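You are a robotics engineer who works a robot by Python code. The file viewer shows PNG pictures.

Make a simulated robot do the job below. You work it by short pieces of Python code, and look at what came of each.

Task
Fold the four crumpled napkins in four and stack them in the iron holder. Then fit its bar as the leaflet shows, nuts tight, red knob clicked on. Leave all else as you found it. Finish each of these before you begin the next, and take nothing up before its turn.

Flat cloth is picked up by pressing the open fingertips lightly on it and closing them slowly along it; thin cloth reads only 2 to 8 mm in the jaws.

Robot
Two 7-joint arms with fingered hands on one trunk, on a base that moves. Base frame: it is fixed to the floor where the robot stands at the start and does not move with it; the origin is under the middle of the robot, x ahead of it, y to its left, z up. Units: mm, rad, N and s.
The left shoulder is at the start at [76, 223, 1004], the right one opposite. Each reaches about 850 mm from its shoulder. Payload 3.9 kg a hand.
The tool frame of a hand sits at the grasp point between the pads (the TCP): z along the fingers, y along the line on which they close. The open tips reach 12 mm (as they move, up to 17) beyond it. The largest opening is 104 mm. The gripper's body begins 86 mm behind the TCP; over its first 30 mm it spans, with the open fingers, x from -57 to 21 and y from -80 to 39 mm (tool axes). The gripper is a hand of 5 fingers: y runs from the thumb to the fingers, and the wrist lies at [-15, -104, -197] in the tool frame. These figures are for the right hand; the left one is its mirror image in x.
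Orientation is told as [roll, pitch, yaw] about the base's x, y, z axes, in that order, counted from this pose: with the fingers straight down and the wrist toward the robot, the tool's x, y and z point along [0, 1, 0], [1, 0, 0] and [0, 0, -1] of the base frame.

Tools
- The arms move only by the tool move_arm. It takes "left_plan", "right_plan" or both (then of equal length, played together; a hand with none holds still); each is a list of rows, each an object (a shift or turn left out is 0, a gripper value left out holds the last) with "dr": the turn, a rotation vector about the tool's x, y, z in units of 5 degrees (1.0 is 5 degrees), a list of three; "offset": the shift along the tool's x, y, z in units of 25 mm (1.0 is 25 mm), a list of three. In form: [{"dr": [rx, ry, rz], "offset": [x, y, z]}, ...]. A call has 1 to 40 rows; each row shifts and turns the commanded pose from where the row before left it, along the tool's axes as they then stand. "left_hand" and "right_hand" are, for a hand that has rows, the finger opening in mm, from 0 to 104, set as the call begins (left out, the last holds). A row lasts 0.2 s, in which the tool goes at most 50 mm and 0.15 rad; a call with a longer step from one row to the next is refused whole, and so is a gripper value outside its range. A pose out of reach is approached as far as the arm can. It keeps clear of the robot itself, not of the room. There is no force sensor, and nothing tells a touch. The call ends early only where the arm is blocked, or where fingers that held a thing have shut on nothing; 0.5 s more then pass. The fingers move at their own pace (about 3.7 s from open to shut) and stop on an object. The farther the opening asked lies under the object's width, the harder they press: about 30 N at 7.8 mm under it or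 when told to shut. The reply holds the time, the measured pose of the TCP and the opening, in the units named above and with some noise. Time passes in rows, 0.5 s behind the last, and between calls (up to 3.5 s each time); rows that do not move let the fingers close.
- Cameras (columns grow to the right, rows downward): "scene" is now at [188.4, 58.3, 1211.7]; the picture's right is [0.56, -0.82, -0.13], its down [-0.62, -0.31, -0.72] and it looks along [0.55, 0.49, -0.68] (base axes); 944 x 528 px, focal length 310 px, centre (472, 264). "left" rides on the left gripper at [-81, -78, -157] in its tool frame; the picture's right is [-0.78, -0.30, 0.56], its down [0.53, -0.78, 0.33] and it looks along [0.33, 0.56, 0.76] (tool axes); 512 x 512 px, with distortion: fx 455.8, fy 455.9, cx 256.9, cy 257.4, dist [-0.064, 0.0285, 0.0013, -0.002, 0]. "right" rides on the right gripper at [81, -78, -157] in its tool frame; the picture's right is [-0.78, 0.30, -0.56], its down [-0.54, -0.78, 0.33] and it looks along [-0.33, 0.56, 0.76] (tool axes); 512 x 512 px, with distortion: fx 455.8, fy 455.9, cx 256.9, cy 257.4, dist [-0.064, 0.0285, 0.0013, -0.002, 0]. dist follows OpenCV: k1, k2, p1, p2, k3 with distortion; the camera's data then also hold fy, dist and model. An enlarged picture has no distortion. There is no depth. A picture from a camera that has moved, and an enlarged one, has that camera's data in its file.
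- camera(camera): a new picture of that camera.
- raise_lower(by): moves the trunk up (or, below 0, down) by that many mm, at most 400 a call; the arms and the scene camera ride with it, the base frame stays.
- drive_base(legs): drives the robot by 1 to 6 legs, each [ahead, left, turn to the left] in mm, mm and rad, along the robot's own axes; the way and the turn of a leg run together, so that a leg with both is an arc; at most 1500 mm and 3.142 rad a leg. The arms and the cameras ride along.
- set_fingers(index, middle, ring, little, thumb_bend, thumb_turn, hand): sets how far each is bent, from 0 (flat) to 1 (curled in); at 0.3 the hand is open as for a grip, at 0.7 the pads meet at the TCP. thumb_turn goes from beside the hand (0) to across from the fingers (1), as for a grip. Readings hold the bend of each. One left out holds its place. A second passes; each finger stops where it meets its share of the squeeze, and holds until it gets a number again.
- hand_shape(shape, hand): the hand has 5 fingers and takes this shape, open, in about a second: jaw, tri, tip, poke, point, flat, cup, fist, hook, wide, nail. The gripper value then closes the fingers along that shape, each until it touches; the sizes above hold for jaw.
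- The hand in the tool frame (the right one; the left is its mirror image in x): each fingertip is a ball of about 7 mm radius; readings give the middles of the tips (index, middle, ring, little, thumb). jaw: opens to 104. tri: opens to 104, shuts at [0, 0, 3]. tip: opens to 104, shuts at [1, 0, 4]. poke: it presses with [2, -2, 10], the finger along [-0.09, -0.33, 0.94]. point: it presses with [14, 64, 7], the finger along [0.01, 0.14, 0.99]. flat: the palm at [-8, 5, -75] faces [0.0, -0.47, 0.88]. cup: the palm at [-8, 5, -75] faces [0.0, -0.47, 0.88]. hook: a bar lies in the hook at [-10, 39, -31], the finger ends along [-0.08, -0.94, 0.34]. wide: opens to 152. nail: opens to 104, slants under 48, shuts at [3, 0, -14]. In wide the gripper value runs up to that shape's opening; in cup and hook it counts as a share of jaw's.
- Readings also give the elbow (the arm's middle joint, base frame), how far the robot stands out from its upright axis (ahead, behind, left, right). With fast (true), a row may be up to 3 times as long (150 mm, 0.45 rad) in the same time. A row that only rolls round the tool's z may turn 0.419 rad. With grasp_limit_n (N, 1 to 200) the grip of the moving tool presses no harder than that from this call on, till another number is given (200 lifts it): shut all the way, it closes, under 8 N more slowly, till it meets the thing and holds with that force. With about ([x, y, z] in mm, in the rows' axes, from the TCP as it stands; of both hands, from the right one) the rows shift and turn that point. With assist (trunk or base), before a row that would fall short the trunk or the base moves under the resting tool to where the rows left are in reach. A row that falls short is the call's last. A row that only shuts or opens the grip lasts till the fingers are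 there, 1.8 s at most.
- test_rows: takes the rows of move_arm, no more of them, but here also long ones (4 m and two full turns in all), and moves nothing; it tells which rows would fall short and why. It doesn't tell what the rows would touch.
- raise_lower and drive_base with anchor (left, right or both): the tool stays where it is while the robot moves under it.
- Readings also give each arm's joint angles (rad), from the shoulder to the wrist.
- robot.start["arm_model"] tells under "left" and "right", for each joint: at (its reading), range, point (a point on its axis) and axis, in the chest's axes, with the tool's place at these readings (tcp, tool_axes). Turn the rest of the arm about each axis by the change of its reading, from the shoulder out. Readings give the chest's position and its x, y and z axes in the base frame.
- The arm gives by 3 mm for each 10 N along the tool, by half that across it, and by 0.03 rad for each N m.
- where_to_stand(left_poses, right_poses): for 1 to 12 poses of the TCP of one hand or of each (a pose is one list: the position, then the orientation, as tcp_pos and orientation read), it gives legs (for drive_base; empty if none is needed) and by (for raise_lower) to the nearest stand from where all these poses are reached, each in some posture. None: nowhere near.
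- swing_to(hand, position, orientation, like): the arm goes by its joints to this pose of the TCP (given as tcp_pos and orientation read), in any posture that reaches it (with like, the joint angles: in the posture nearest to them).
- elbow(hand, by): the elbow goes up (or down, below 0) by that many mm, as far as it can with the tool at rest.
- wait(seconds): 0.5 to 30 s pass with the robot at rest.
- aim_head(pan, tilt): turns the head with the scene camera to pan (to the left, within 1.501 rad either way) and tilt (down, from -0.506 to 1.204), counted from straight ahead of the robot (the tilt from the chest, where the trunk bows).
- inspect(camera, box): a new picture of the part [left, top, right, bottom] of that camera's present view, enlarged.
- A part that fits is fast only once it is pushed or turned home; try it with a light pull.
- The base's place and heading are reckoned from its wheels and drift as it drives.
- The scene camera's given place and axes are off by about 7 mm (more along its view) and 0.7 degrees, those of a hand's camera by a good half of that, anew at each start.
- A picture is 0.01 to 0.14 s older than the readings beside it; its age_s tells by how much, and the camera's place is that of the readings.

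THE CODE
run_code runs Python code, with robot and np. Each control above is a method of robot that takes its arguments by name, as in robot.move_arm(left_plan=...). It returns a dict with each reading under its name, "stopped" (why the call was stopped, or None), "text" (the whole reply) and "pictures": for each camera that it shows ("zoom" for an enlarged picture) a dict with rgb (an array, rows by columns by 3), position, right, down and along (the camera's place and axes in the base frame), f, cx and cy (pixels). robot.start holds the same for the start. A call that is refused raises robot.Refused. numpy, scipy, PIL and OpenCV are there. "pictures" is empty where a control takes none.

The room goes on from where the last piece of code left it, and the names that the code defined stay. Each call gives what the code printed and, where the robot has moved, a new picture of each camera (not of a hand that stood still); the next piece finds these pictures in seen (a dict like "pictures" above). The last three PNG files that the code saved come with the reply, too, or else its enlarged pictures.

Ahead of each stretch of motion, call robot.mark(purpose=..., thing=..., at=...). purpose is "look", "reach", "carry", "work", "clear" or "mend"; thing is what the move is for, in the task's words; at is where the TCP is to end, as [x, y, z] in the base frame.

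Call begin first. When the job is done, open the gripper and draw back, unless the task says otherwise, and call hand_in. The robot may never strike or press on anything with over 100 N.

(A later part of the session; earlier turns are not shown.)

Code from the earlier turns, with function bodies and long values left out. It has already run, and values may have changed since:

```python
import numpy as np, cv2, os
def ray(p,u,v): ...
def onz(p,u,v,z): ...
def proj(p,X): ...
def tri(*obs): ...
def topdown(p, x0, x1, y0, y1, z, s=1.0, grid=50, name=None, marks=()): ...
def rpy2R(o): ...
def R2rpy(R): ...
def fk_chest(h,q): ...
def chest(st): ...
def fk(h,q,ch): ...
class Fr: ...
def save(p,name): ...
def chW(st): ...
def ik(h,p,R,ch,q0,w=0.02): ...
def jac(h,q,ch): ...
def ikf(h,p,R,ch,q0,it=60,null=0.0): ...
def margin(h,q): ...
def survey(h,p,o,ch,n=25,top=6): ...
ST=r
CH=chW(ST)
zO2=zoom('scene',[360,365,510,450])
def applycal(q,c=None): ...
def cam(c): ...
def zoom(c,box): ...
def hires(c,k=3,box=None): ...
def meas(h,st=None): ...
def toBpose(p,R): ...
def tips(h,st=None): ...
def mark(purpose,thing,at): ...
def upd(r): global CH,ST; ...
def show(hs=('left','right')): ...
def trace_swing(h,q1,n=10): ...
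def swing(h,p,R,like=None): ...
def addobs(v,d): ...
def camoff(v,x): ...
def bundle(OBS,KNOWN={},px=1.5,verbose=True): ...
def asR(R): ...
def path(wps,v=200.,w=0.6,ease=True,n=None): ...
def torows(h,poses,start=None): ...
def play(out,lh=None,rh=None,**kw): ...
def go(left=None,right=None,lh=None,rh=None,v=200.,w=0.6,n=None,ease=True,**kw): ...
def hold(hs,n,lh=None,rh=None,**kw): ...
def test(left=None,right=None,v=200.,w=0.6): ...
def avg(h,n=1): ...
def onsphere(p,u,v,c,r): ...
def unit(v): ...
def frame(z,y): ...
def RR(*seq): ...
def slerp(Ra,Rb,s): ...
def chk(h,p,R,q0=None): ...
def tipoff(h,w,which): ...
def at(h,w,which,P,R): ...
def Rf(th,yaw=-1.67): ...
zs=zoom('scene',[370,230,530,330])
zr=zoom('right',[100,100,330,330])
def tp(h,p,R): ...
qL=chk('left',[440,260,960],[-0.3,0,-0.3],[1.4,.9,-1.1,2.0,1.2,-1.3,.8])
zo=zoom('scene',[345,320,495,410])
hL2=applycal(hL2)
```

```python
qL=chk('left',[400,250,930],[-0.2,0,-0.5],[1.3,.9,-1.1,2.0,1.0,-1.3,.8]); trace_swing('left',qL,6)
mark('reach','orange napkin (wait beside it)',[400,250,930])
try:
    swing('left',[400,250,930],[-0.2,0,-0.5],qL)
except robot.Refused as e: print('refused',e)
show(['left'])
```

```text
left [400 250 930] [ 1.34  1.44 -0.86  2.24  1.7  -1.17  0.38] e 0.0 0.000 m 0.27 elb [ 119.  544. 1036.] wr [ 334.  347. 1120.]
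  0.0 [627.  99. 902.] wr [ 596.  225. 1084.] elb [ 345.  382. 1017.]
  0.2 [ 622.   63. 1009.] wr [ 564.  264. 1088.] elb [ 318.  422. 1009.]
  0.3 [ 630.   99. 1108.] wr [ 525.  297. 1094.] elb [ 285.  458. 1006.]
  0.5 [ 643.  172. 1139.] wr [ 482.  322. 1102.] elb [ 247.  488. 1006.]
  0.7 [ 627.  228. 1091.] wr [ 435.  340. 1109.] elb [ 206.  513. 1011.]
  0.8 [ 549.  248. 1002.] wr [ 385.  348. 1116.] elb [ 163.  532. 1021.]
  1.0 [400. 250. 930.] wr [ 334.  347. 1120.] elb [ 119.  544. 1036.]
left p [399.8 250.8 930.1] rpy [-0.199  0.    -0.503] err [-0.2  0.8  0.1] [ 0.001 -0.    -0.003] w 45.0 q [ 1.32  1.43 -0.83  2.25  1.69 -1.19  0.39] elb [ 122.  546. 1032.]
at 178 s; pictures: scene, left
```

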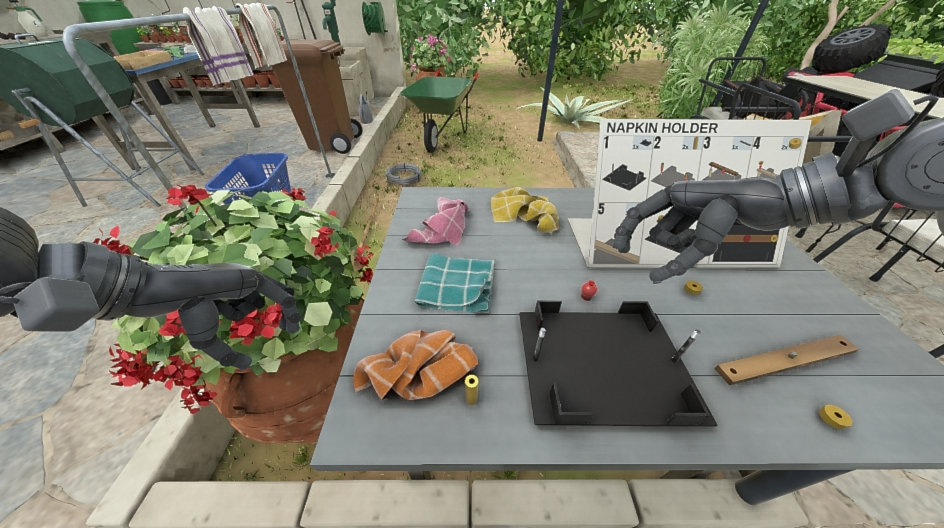

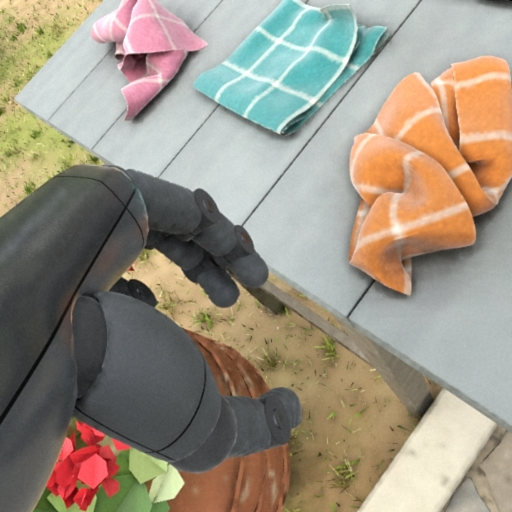

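```python
Rp=RR('z',1.44,'y',-.05); up_=np.array([np.cos(1.44),np.sin(1.44),0])
M=np.array([645,98,0.]); c=M-17*up_
wr=[([560,-40,960],RR('z',1.0,'x',.3,'y',-.05)),([c[0],c[1]-5,880],Rp),([c[0],c[1],828],Rp)]
test(right=wr,v=[160,130,60])
mark('reach','folded teal napkin',[c[0],c[1],814])
go(right=wr,rh=40,v=[160,130,60])
show(['right']); print(ST['right_fingertips']); print(tips('right')[[0,1,4]])
zl=zoom('left',[180,0,380,200]); zr=zoom('right',[130,200,400,470])
```

```text
19 rows: every row is in reach
right fingertips at the last pose, as now bent (base frame): [[664.0, 932.0, 824.0], [681.0, 934.0, 825.0], [697.0, 897.0, 886.0], [709.0, 897.0, 892.0], [676.0, 874.0, 825.0]]
right p [642.2  81.7 828.7] rpy [-0.049 -0.004  1.439] err [-0.6  0.6  0.7] [-0.002  0.001 -0.001] w 40.0 q [ 1.58 -0.02 -1.18  0.71  1.6  -1.2  -0.84] elb [ 384. -197.  999.]
[[9.1, 26.6, 4.3], [-8.5, 27.4, 4.1], [-24.5, -6.6, -55.6], [-36.1, -8.9, -61.9], [0.4, -28.9, 3.5]]
[[636.893 109.269 824.066]
 [654.415 107.749 825.131]
 [638.175  53.109 825.069]]
at 183 s; pictures: scene, right, 286_zoom.png, 287_zoom.png
```

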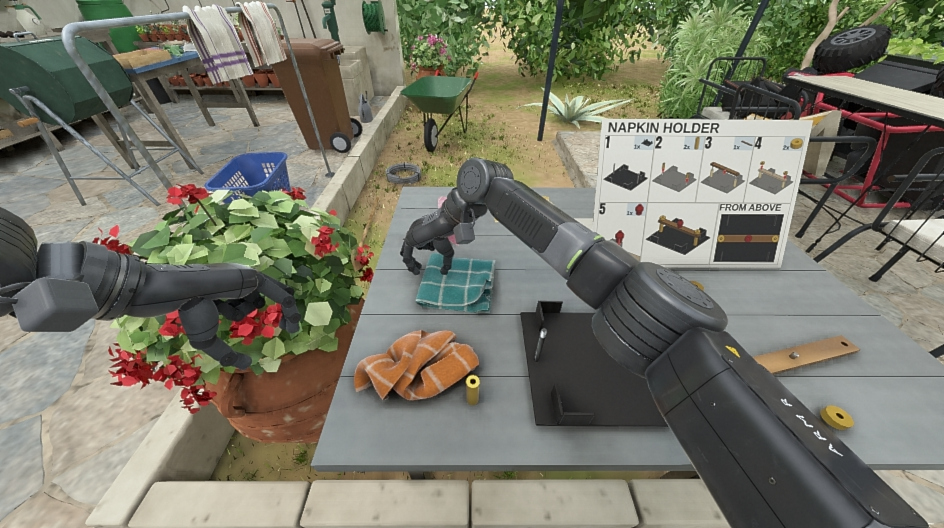

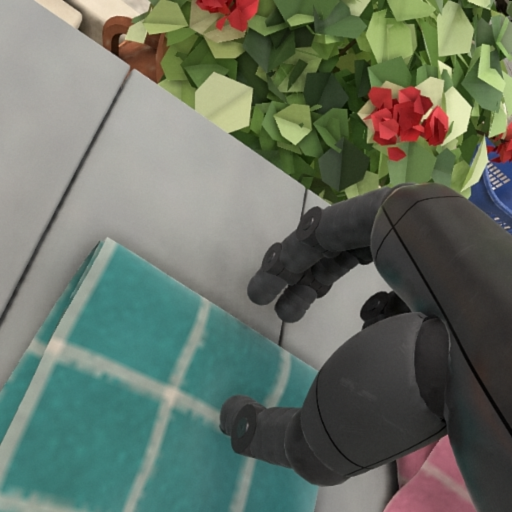

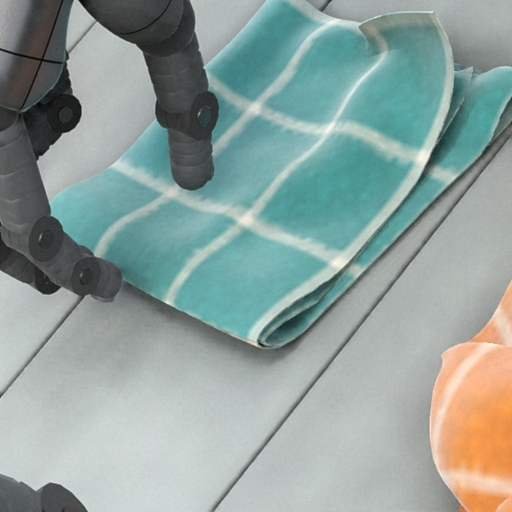

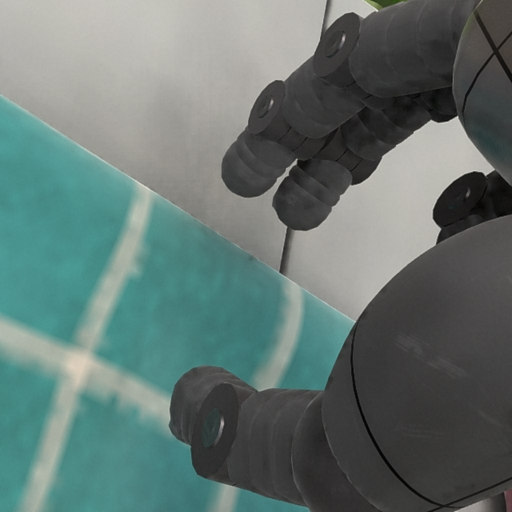

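```python
pp=np.array([c[0],c[1],811.3])
go(right=[(pp,Rp)],v=30)
show(['right']); print(tips('right')[[0,1,4]])
z0=zoom('left',[200,40,300,140])
go(right=[(pp+[0,0,-0.5],Rp)],rh=0,n=8,ease=False,grasp_limit_n=12)
show(['right']); print(ST['right_fingertips']); print(tips('right')[[0,1,4]])
zl=zoom('left',[180,0,380,200]); zs=zoom('scene',[385,240,505,320])
```

```text
right p [643.1  81.  813.2] rpy [-0.049 -0.005  1.439] err [ 0.3 -0.1  1.9] [-0.001  0.001 -0.001] w 40.0 q [ 1.56 -0.02 -1.18  0.7   1.59 -1.18 -0.86] elb [ 383. -196.  991.]
[[637.787 108.601 808.592]
 [655.308 107.079 809.658]
 [639.068  52.44  809.54 ]]
right p [642.7  81.  812.8] rpy [-0.051 -0.004  1.439] err [-0.1 -0.1  2. ] [-0.003 -0.001 -0.001] w 1.4 q [ 1.56 -0.02 -1.18  0.7   1.59 -1.18 -0.86] elb [ 383. -196.  990.]
[[9.4, 2.5, 3.2], [-8.6, 1.7, 4.3], [-25.3, -3.7, -65.4], [-37.0, -5.5, -70.8], [0.5, -13.7, 2.1]]
[[633.864  84.72  809.135]
 [651.635  81.558 808.951]
 [640.49   67.494 810.622]]
at 188 s; pictures: scene, right, 290_zoom.png, 292_zoom.png, 293_zoom.png
```

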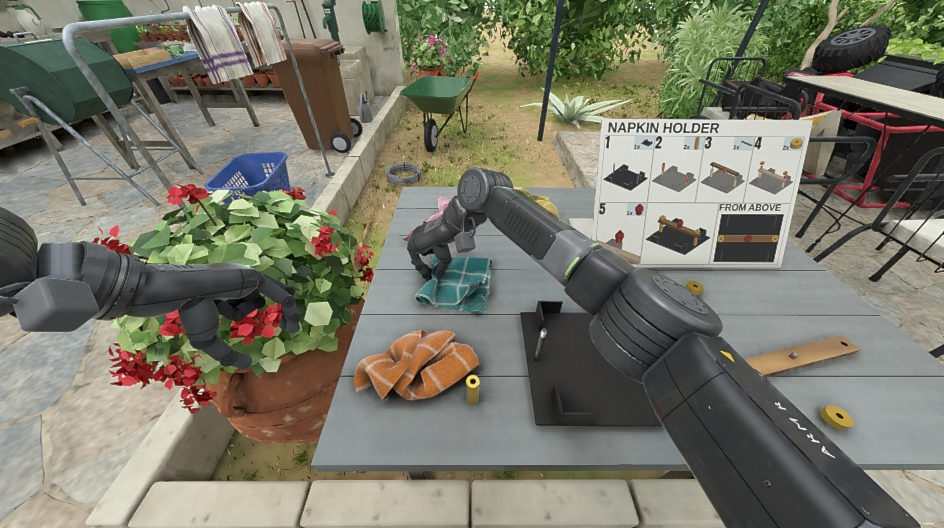

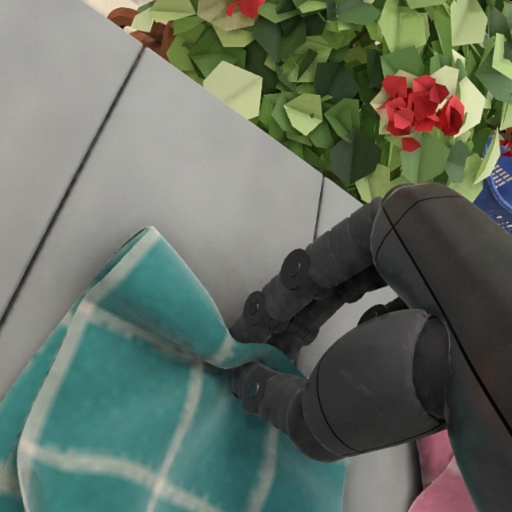

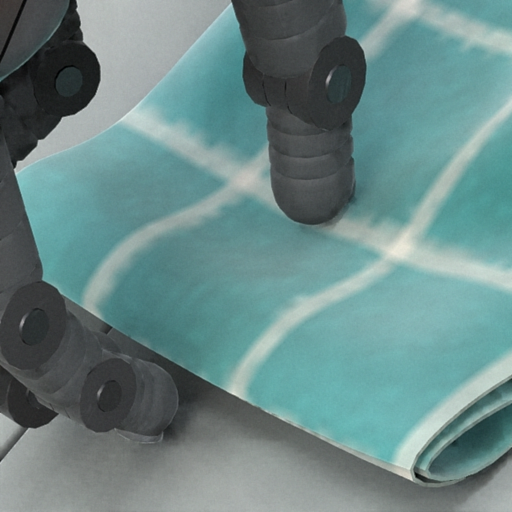

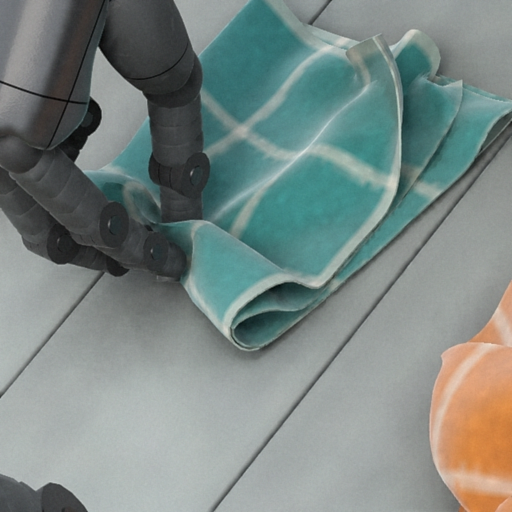

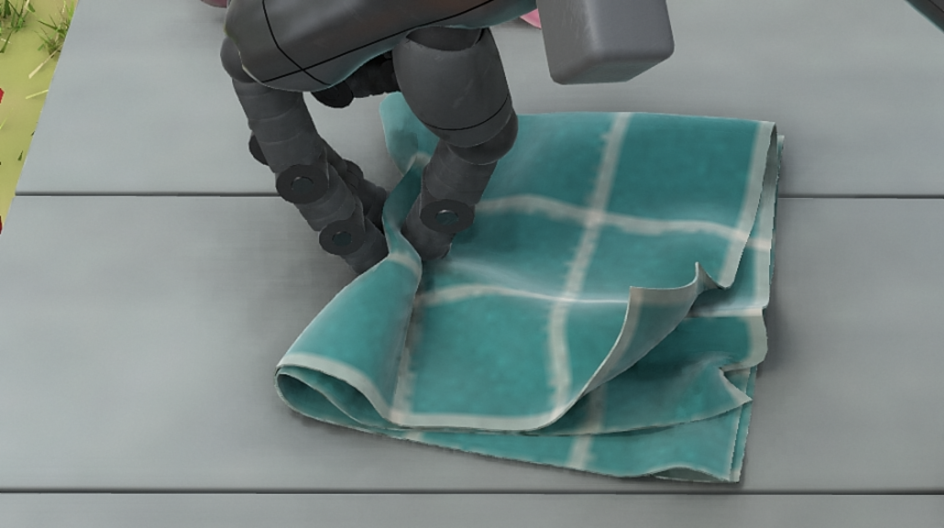

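```python
wr=[([642,70,860],Rp),([636,40,935],RR('z',1.35,'y',-.08,'x',.1)),([615,-20,1010],RR('z',1.0,'y',-.1,'x',.1))]
mark('carry','folded teal napkin',[505,-221,822])
go(right=wr,v=[60,90,110])
show(['right']); print(ST['right_fingertips'])
zs=zoom('scene',[400,130,620,300]); zl=cam('left')
```

```text
right p [ 614.6  -19.4 1010.7] rpy [-0.03  -0.134  0.996] err [-0.4  0.6  0.7] [-0.003  0.002 -0.001] w 0.0 q [ 1.79  0.42 -1.15  1.34  1.54 -1.23 -0.09] elb [ 365. -339. 1067.]
[[9.4, 1.3, 4.4], [-9.2, -0.1, 3.7], [-25.3, -3.7, -65.4], [-37.0, -5.5, -70.8], [0.0, -13.6, 3.4]]
at 191 s; pictures: scene, right, 296_zoom.png
```

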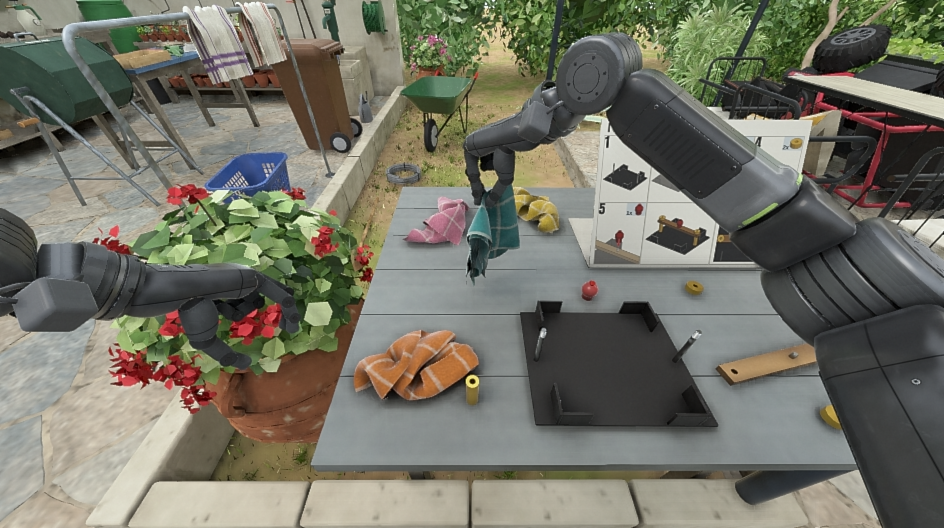

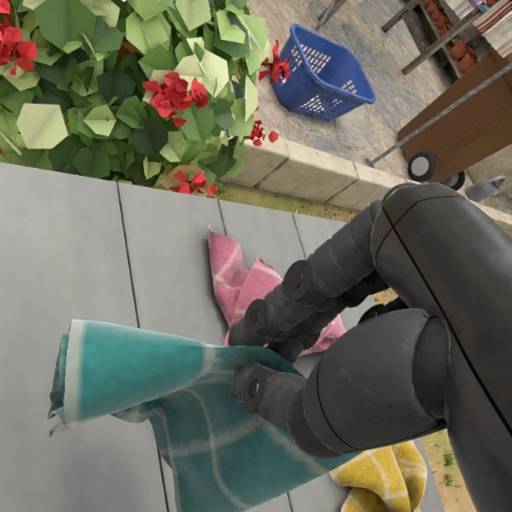

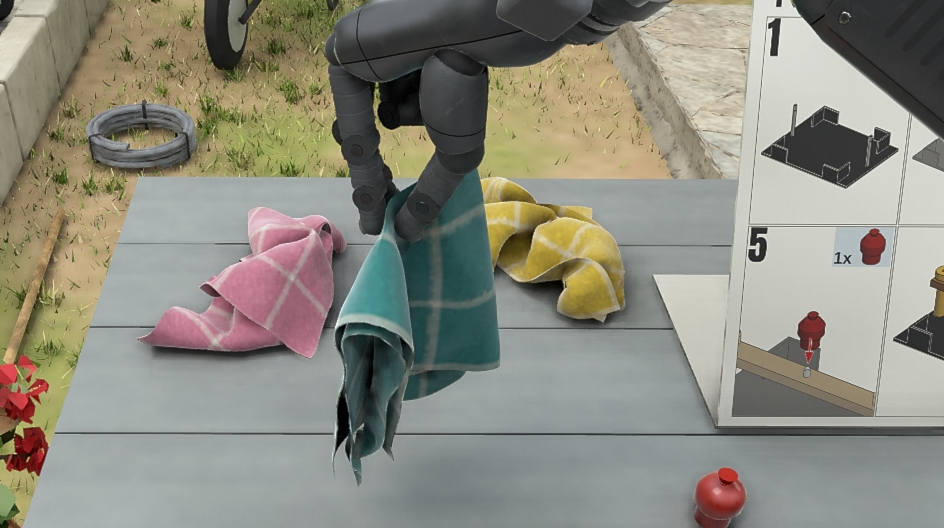

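```python
RhH=rpy2R([0.1,-0.05,0.0])
wr=[([575,-150,1025],RR('z',.55,'y',-.1,'x',.1)),([500,-221,1020],RR('z',.12,'y',-.05,'x',.1)),([415,-221,985],RhH)]
test(right=wr,v=130)
go(right=wr,v=130)
show(['right']); print(ST['right_fingertips'])
zs=zoom('scene',[520,230,860,440]); zl=cam('left')
```

```text
14 rows: every row is in reach
right fingertips at the last pose, as now bent (base frame): [[505.0, 575.0, 982.0], [507.0, 557.0, 981.0], [504.0, 534.0, 1047.0], [504.0, 521.0, 1052.0], [492.0, 564.0, 982.0]]
right p [ 414.3 -221.6  986.5] rpy [ 0.096 -0.051  0.003] err [-0.7 -0.6  1.5] [-0.004 -0.001  0.003] w 0.0 q [ 1.84  1.19 -1.11  2.37  1.38 -1.58  1.18] elb [ 198. -519. 1067.]
[[9.4, 1.3, 4.4], [-9.2, -0.1, 3.7], [-25.3, -3.7, -65.4], [-37.0, -5.5, -70.8], [0.0, -13.6, 3.4]]
at 195 s; pictures: scene, right, 301_zoom.png
```

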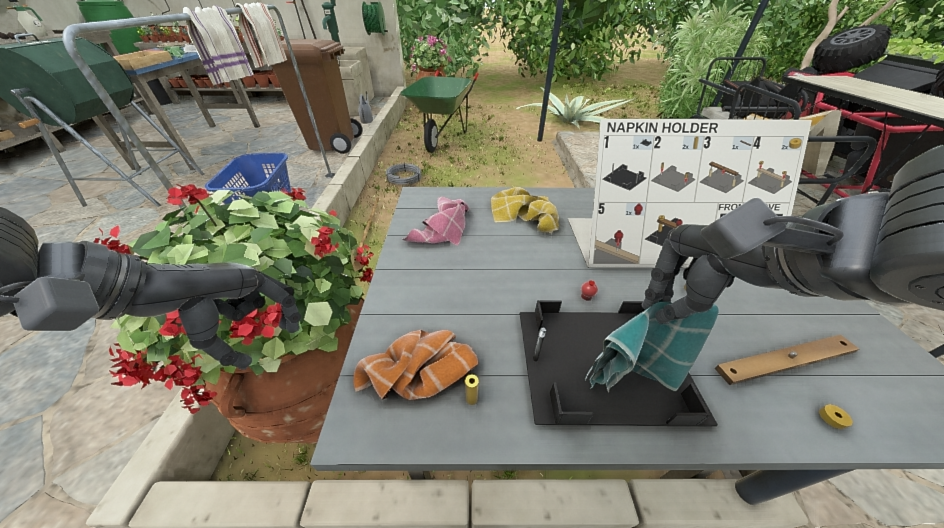

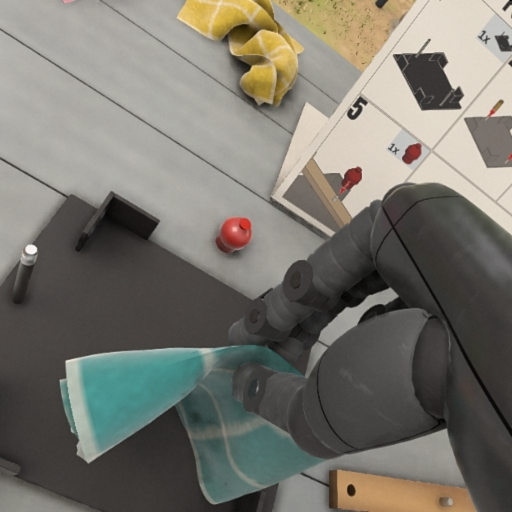

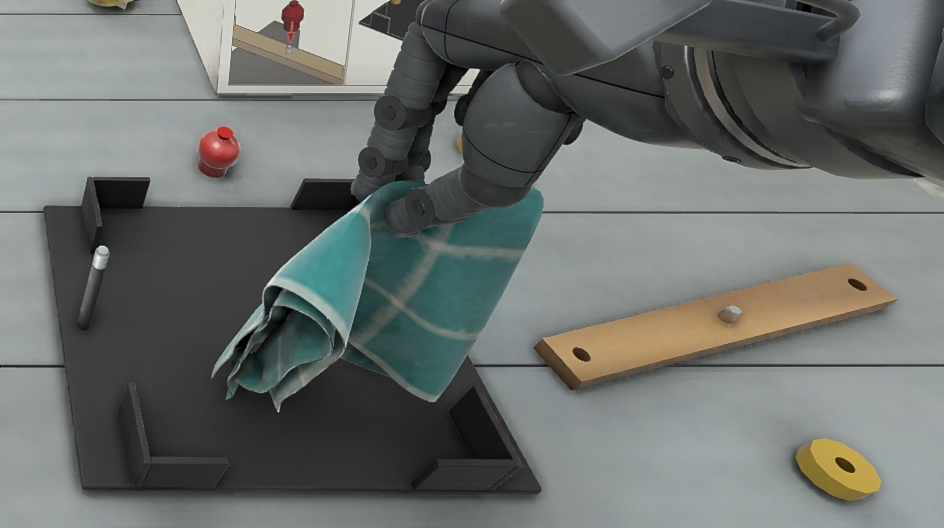

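```python
zr=cam('right'); Pp=meas('right')[0]
print('RB',tri((zs,433,402),(zr,213,503)),'loopTop',tri((zs,264,290),(zr,66,360)),'loopBot',tri((zs,345,350),(zr,88,461)))
for uv in [(212,377),(229,399),(278,411),(433,402),(540,192)]:
    print(uv,[x.round() for x in onsphere(zs,*uv,Pp,146)])
print(zl['position']); save(zl,'a.png')
for nm,uv in dict(NLin=(150,458),NLend=(228,459),NRend=(437,462),NRin=(515,462),FLin=(93,180),FLend=(149,179),FRend=(305,180)).items(): print(nm,onz(zs,*uv,838))
for nm,uv in dict(NL=(82,489),NR=(540,491),FL=(45,207),rod=(84,325)).items(): print(nm,onz(zs,*uv,805))
```

```text
RB (array([ 372.967, -276.344,  861.61 ]), [1.0, 1.0]) loopTop (array([ 381.921, -158.249,  955.598]), [3.3, 3.3]) loopBot (array([ 352.998, -184.321,  953.078]), [2.9, 2.9])
(212, 377) [array([ 319., -111.,  990.]), array([ 391., -165.,  854.])]
(229, 399) [array([ 313., -117.,  986.]), array([ 378., -171.,  855.])]
(278, 411) [array([ 303., -128.,  997.]), array([ 374., -198.,  848.])]
(433, 402) [array([ 290., -160., 1031.]), array([ 375., -278.,  858.])]
(540, 192) [array([ 322., -179., 1091.]), array([ 461., -347.,  929.])]
[ 307.054  245.202 1099.597]
NLin [ 353.249 -126.122  838.   ]
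NLend [ 353.02  -167.374  838.   ]
NRend [ 352.242 -277.666  838.   ]
NRin [ 352.531 -319.074  838.   ]
FLin [ 547.705 -126.461  838.   ]
FLend [ 549.035 -166.819  838.   ]
FRend [ 549.154 -278.71   838.   ]
NL [349.968 -94.268 805.   ]
NR [ 350.641 -348.781  805.   ]
FL [549.769 -95.94  805.   ]
rod [ 451.651 -110.468  805.   ]
at 197 s; pictures: a.png
```

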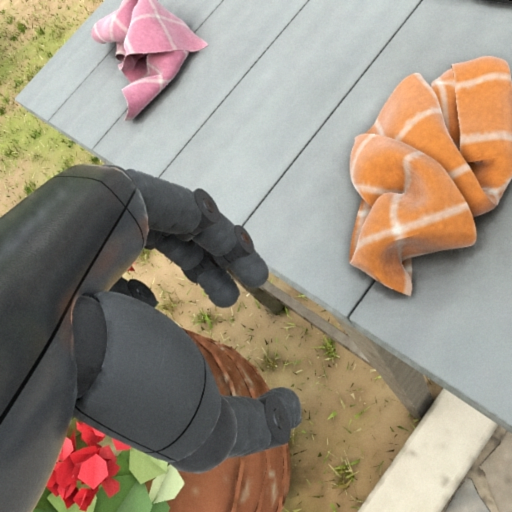

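```python
wr=[([405,-220,945],rpy2R([0.1,-0.02,0.0])),([440,-224,908],rpy2R([0.08,0.1,0])),([480,-223,865],rpy2R([0.05,0.22,0])),([499,-222,835],rpy2R([0.05,0.3,0]))]
test(right=wr,v=70)
go(right=wr,v=70)
show(['right']); print(ST['right_fingertips'])
zs=zoom('scene',[500,280,760,440])
```

```text
15 rows: every row is in reach
right fingertips at the last pose, as now bent (base frame): [[587.0, 589.0, 832.0], [589.0, 571.0, 831.0], [608.0, 555.0, 897.0], [610.0, 543.0, 903.0], [574.0, 577.0, 837.0]]
right p [ 498.6 -222.1  835.6] rpy [0.047 0.3   0.001] err [-0.4 -0.1  0.6] [-0.003 -0.     0.002] w 0.0 q [ 1.59  0.96 -1.34  1.91  1.26 -1.46  0.96] elb [ 264. -478. 1017.]
[[9.4, 1.3, 4.4], [-9.2, -0.1, 3.7], [-25.3, -3.7, -65.4], [-37.0, -5.5, -70.8], [0.0, -13.6, 3.4]]
at 200 s; pictures: scene, right, 307_zoom.png
```

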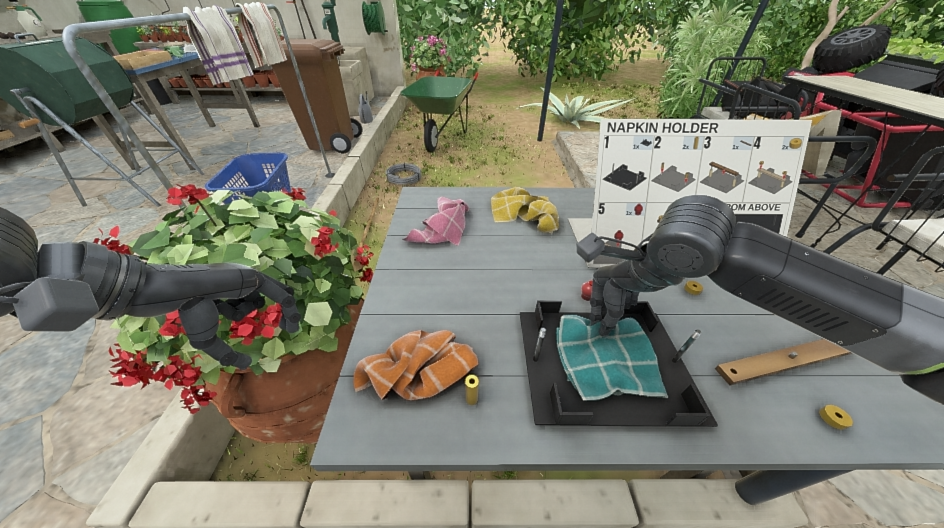

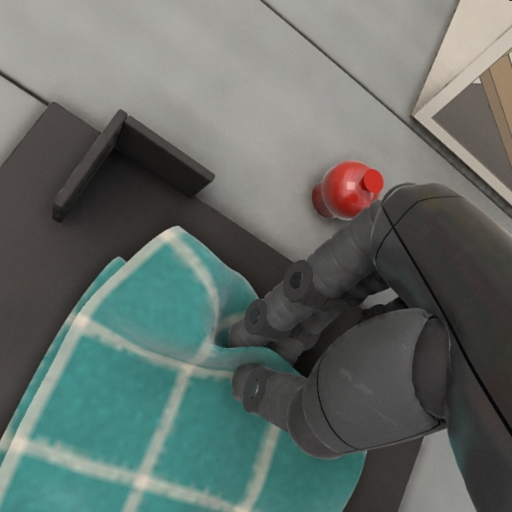

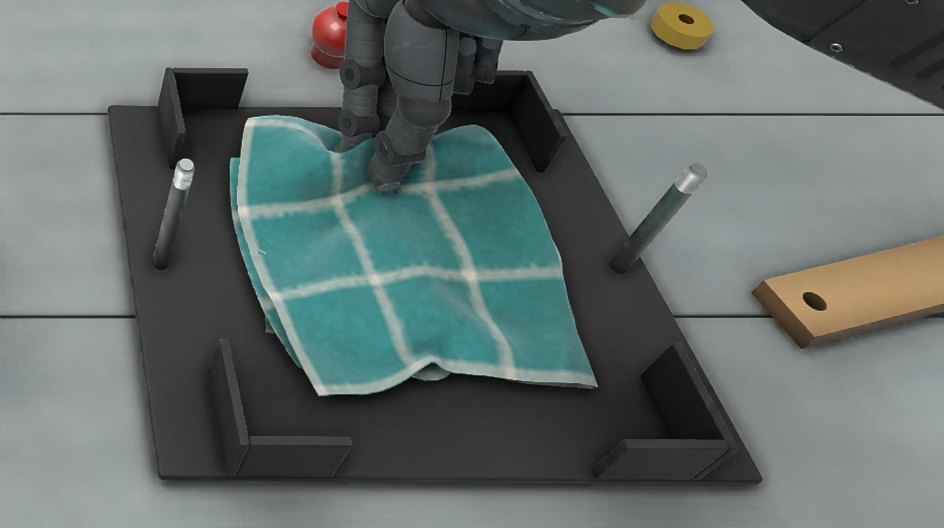

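```python
z1=zoom('scene',[545,345,655,410]); zs=zoom('scene',[500,280,760,440]); topdown(zs,340,560,-350,-90,809,3.2,50,'a.png'); save(z1,'b.png')
```

```text
at 200 s; pictures: a.png, b.png
```

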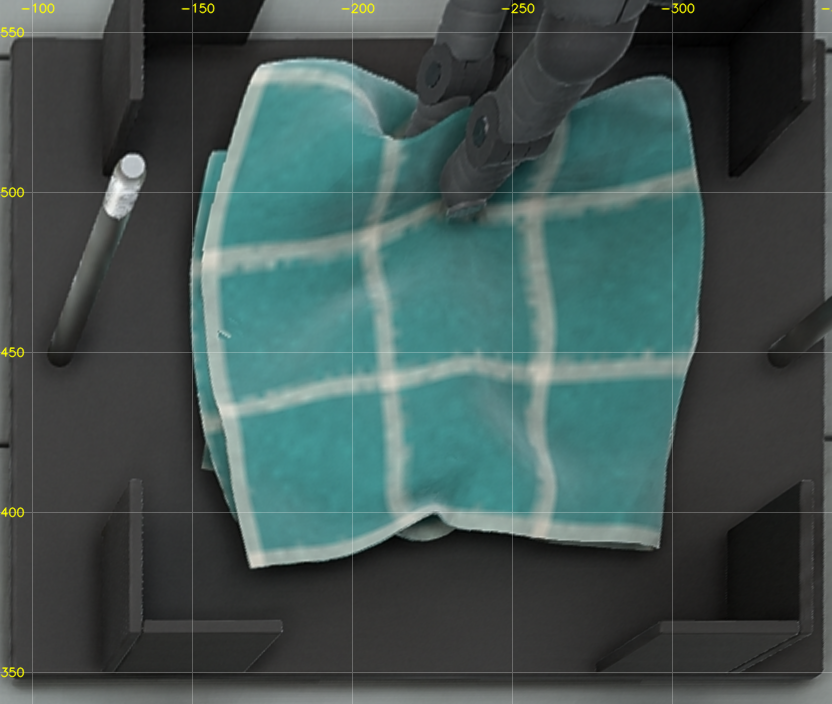

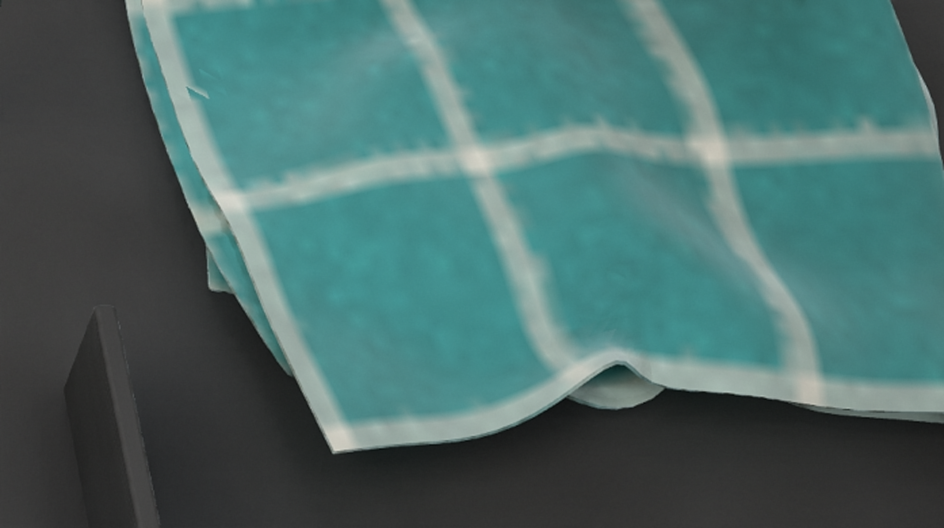

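```python
Rq=rpy2R([0.05,0.3,0])
wr=[([470,-222,900],Rq),([425,-220,985],Rq),([368,-219,995],Rq),([362,-219,958],Rq)]
test(right=wr,v=110)
mark('mend','folded teal napkin (tucked corner)',[362,-219,958])
go(right=wr,v=[110,110,100,70])
show(['right']); zs=zoom('scene',[520,300,800,480])
```

```text
13 rows: every row is in reach
right fingertips at the last pose, as now bent (base frame): [[451.0, 567.0, 955.0], [453.0, 549.0, 954.0], [473.0, 533.0, 1020.0], [475.0, 521.0, 1026.0], [439.0, 556.0, 960.0]]
right p [ 362.5 -218.6  959.1] rpy [0.047 0.304 0.   ] err [0.5 0.4 1.1] [-0.003  0.004  0.001] w 0.0 q [ 1.86  1.11 -1.16  2.3   1.65 -1.76  1.21] elb [ 219. -508. 1070.]
at 204 s; pictures: scene, right, 313_zoom.png
```

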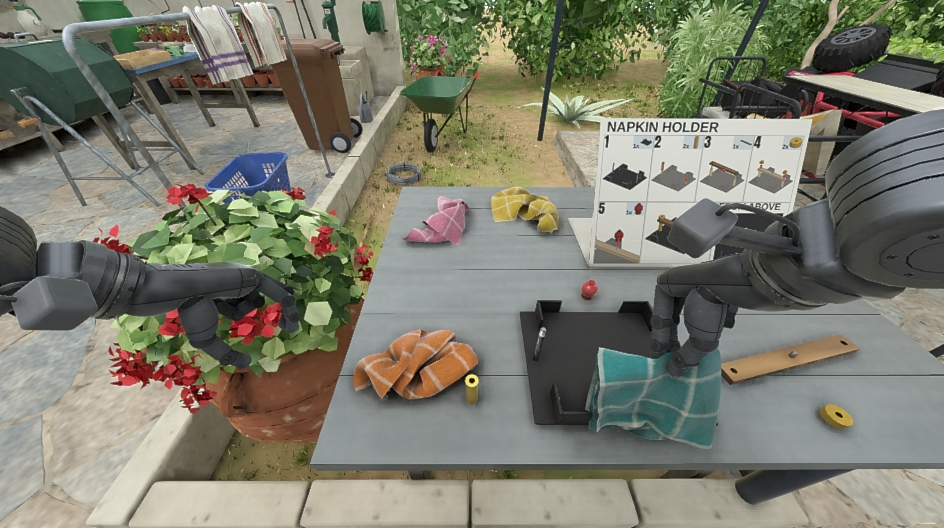

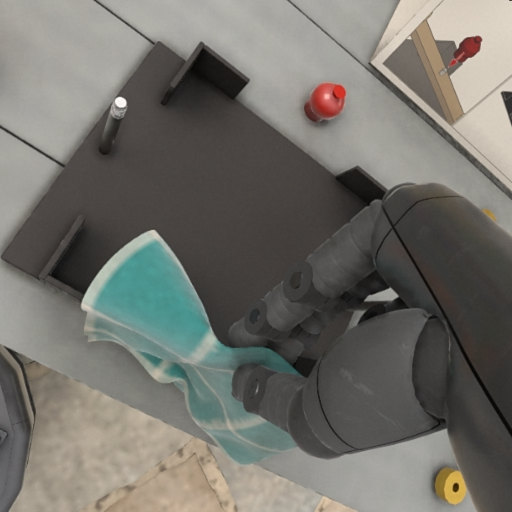

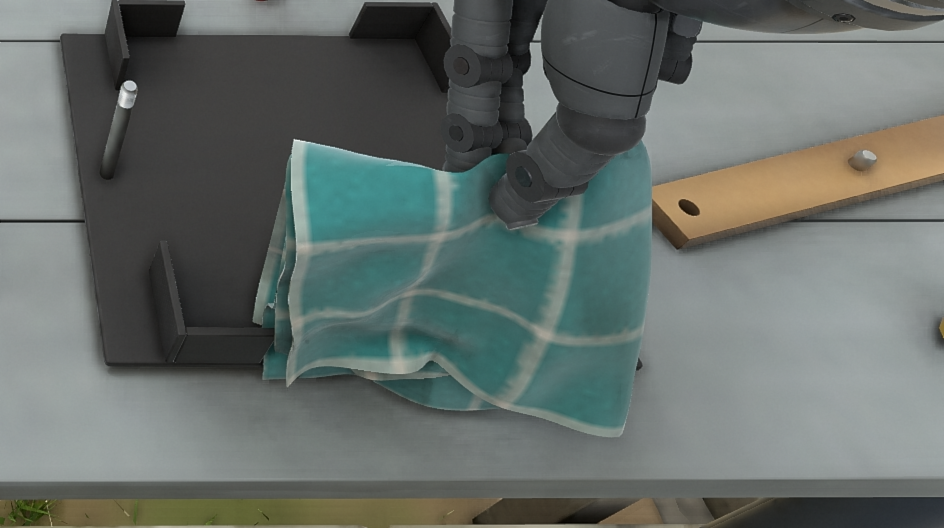

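```python
Pp=meas('right')[0]
for uv in [(287,386),(263,380),(254,320),(621,436),(440,408)]:
    o,d=ray(zs,*uv); print(uv,[(o+d*(z-o[2])/d[2]).round() for z in (830,850,870)], [round(float(np.linalg.norm(o+d*(z-o[2])/d[2]-Pp))) for z in (830,850,870)])
z1=zoom('scene',[560,370,660,440]); z2=zoom('right',[50,230,230,410])
```

```text
(287, 386) [array([ 332., -168.,  830.]), array([ 325., -161.,  850.]), array([ 318., -153.,  870.])] [142, 129, 119]
(263, 380) [array([ 334., -158.,  830.]), array([ 327., -151.,  850.]), array([ 320., -144.,  870.])] [145, 133, 124]
(254, 320) [array([ 361., -161.,  830.]), array([ 352., -154.,  850.]), array([ 344., -147.,  870.])] [141, 127, 116]
(621, 436) [array([ 313., -305.,  830.]), array([ 307., -291.,  850.]), array([ 300., -277.,  870.])] [163, 142, 123]
(440, 408) [array([ 323., -232.,  830.]), array([ 317., -222.,  850.]), array([ 310., -211.,  870.])] [136, 118, 104]
at 204 s; pictures: 315_zoom.png, 316_zoom.png
```

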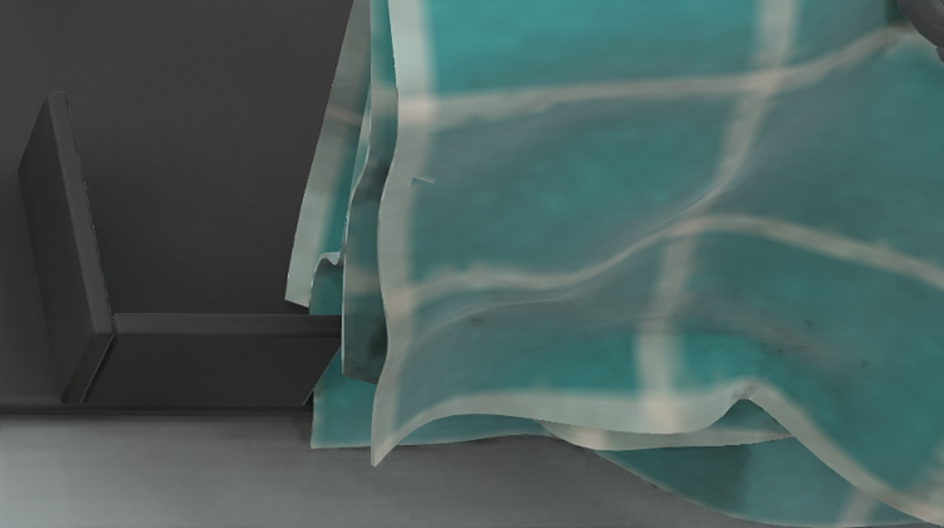

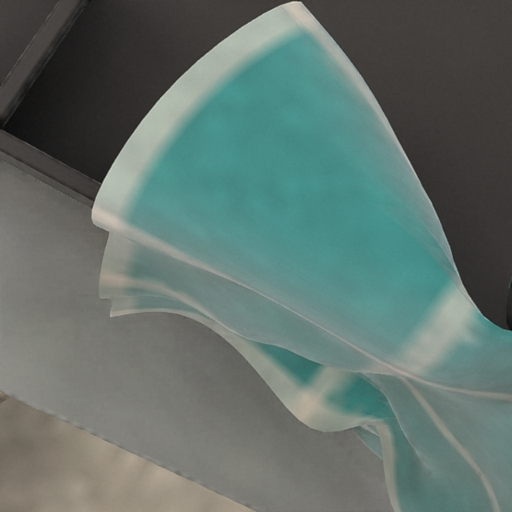

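```python
Rq2=rpy2R([0.1,0.33,0])
wr=[([358,-215,992],Rq2),([332,-208,995],Rq2),([330,-208,962],Rq2)]
test(right=wr,v=80)
go(right=wr,v=80)
z1=zoom('scene',[550,370,700,470])
```

```text
7 rows: every row is in reach
right fingertips at the last pose, as now bent (base frame): [[418.0, 573.0, 959.0], [420.0, 555.0, 958.0], [442.0, 536.0, 1023.0], [443.0, 523.0, 1028.0], [406.0, 561.0, 964.0]]
at 206 s; pictures: scene, right, 319_zoom.png
```

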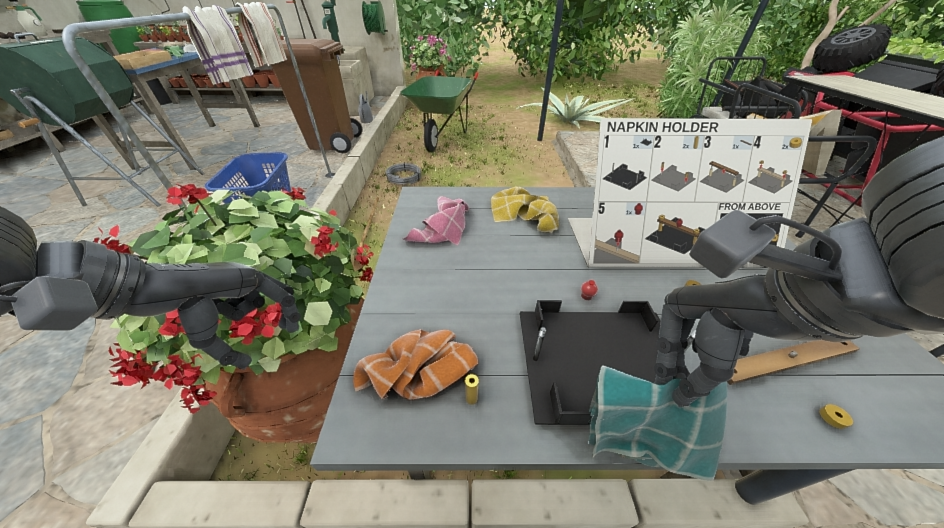

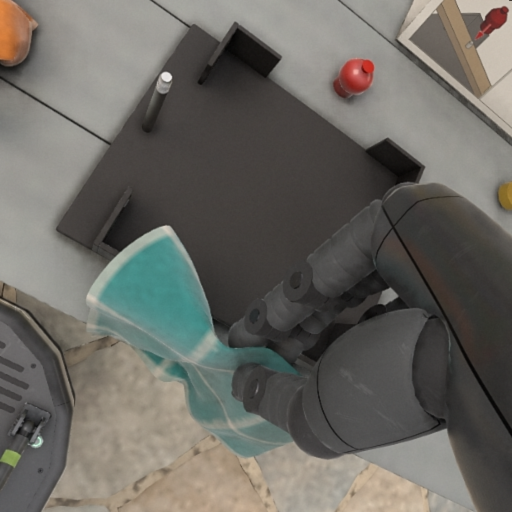

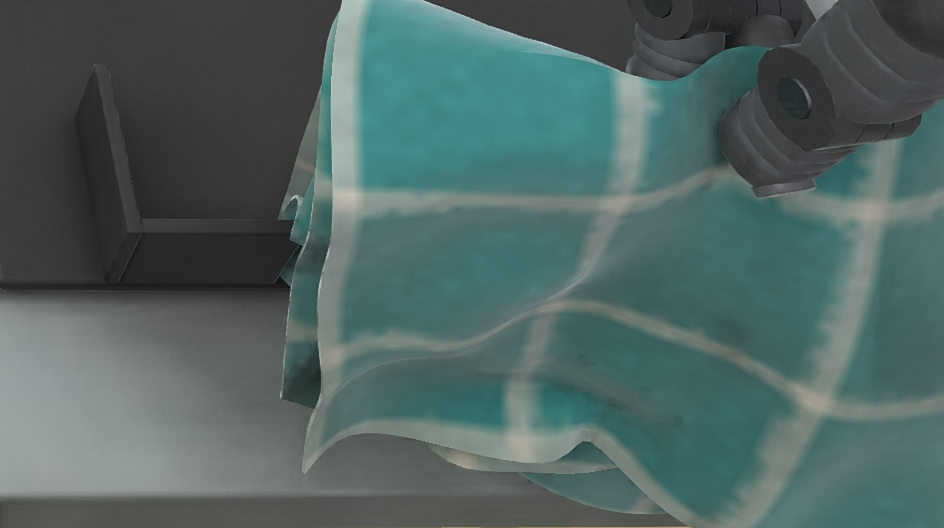

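```python
Rq2=rpy2R([0.12,0.38,0])
wr=[([330,-208,1025],Rq2),([308,-205,1022],Rq2),([305,-205,975],Rq2)]
test(right=wr,v=80)
go(right=wr,v=80); show(['right'])
z1=zoom('scene',[550,380,750,510])
```

```text
10 rows: every row is in reach
right fingertips at the last pose, as now bent (base frame): [[393.0, 571.0, 973.0], [394.0, 553.0, 971.0], [420.0, 533.0, 1034.0], [422.0, 521.0, 1039.0], [381.0, 560.0, 978.0]]
right p [ 305.4 -204.1  975.8] rpy [0.122 0.38  0.003] err [0.4 0.9 0.8] [0.002 0.    0.002] w 0.0 q [ 1.9   1.14 -1.07  2.4   1.87 -1.78  1.36] elb [ 208. -513. 1078.]
at 209 s; pictures: scene, right, 323_zoom.png
```

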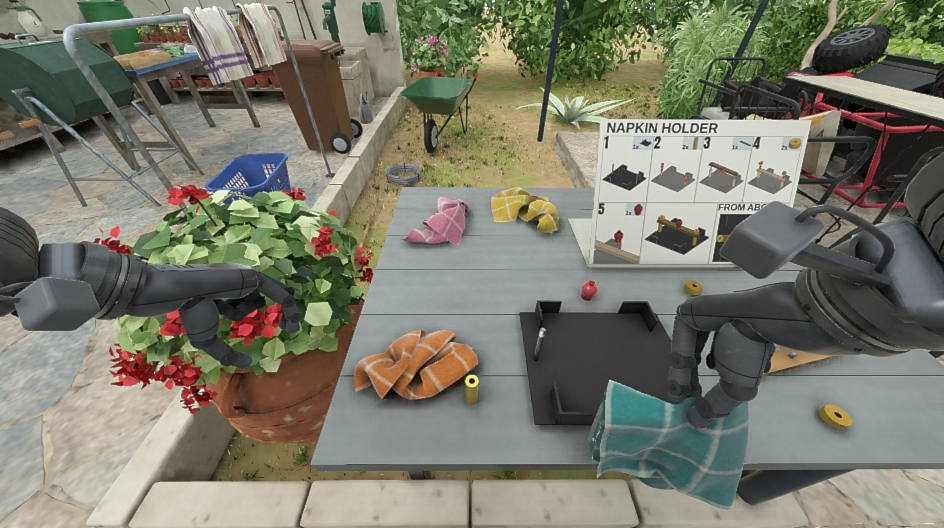

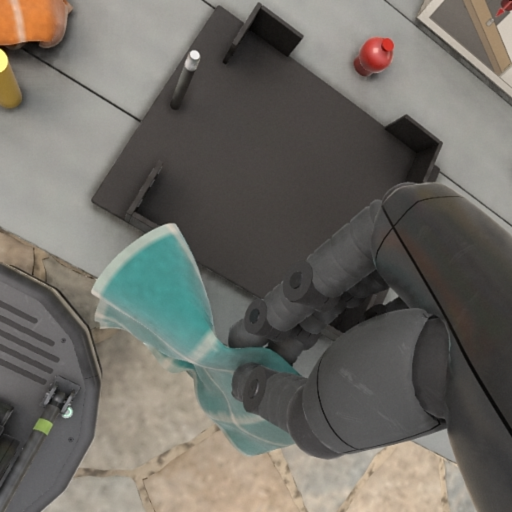

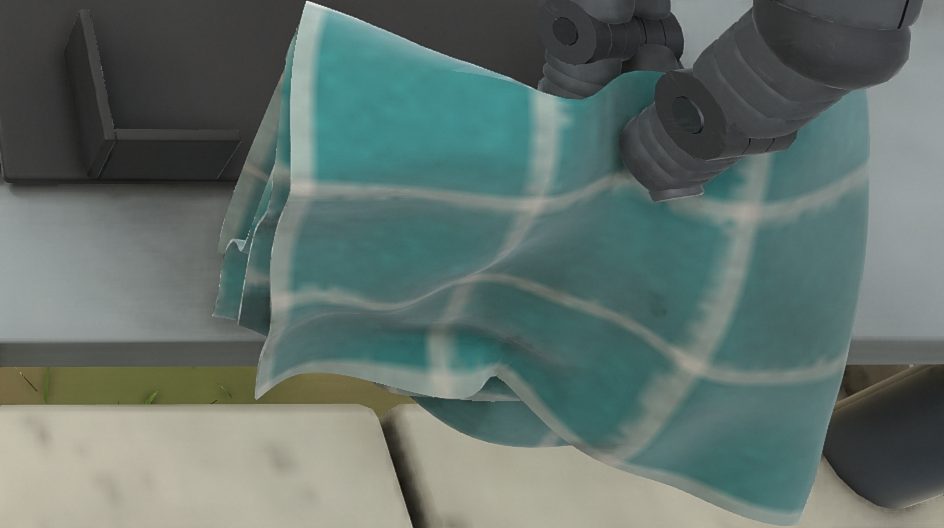

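```python
Rq=rpy2R([0.05,0.3,0])
wr=[([335,-193,962],Rq2),([385,-198,945],Rq2),([440,-212,915],Rq),([481,-219,868],Rq),([499,-219,835],Rq)]
mark('carry','folded teal napkin',[499,-219,825])
go(right=wr,v=75); show(['right'])
z1=zoom('scene',[545,345,655,410]); zs=zoom('scene',[500,280,760,440]); topdown(zs,340,560,-350,-90,809,3.2,50,'a.png'); save(z1,'b.png')
```

```text
right p [ 499.8 -218.5  835.7] rpy [0.049 0.302 0.001] err [0.8 0.5 0.7] [-0.001  0.002  0.001] w 0.0 q [ 1.6   0.94 -1.35  1.91  1.26 -1.46  0.97] elb [ 266. -476. 1019.]
at 214 s; pictures: scene, right, a.png, b.png
```

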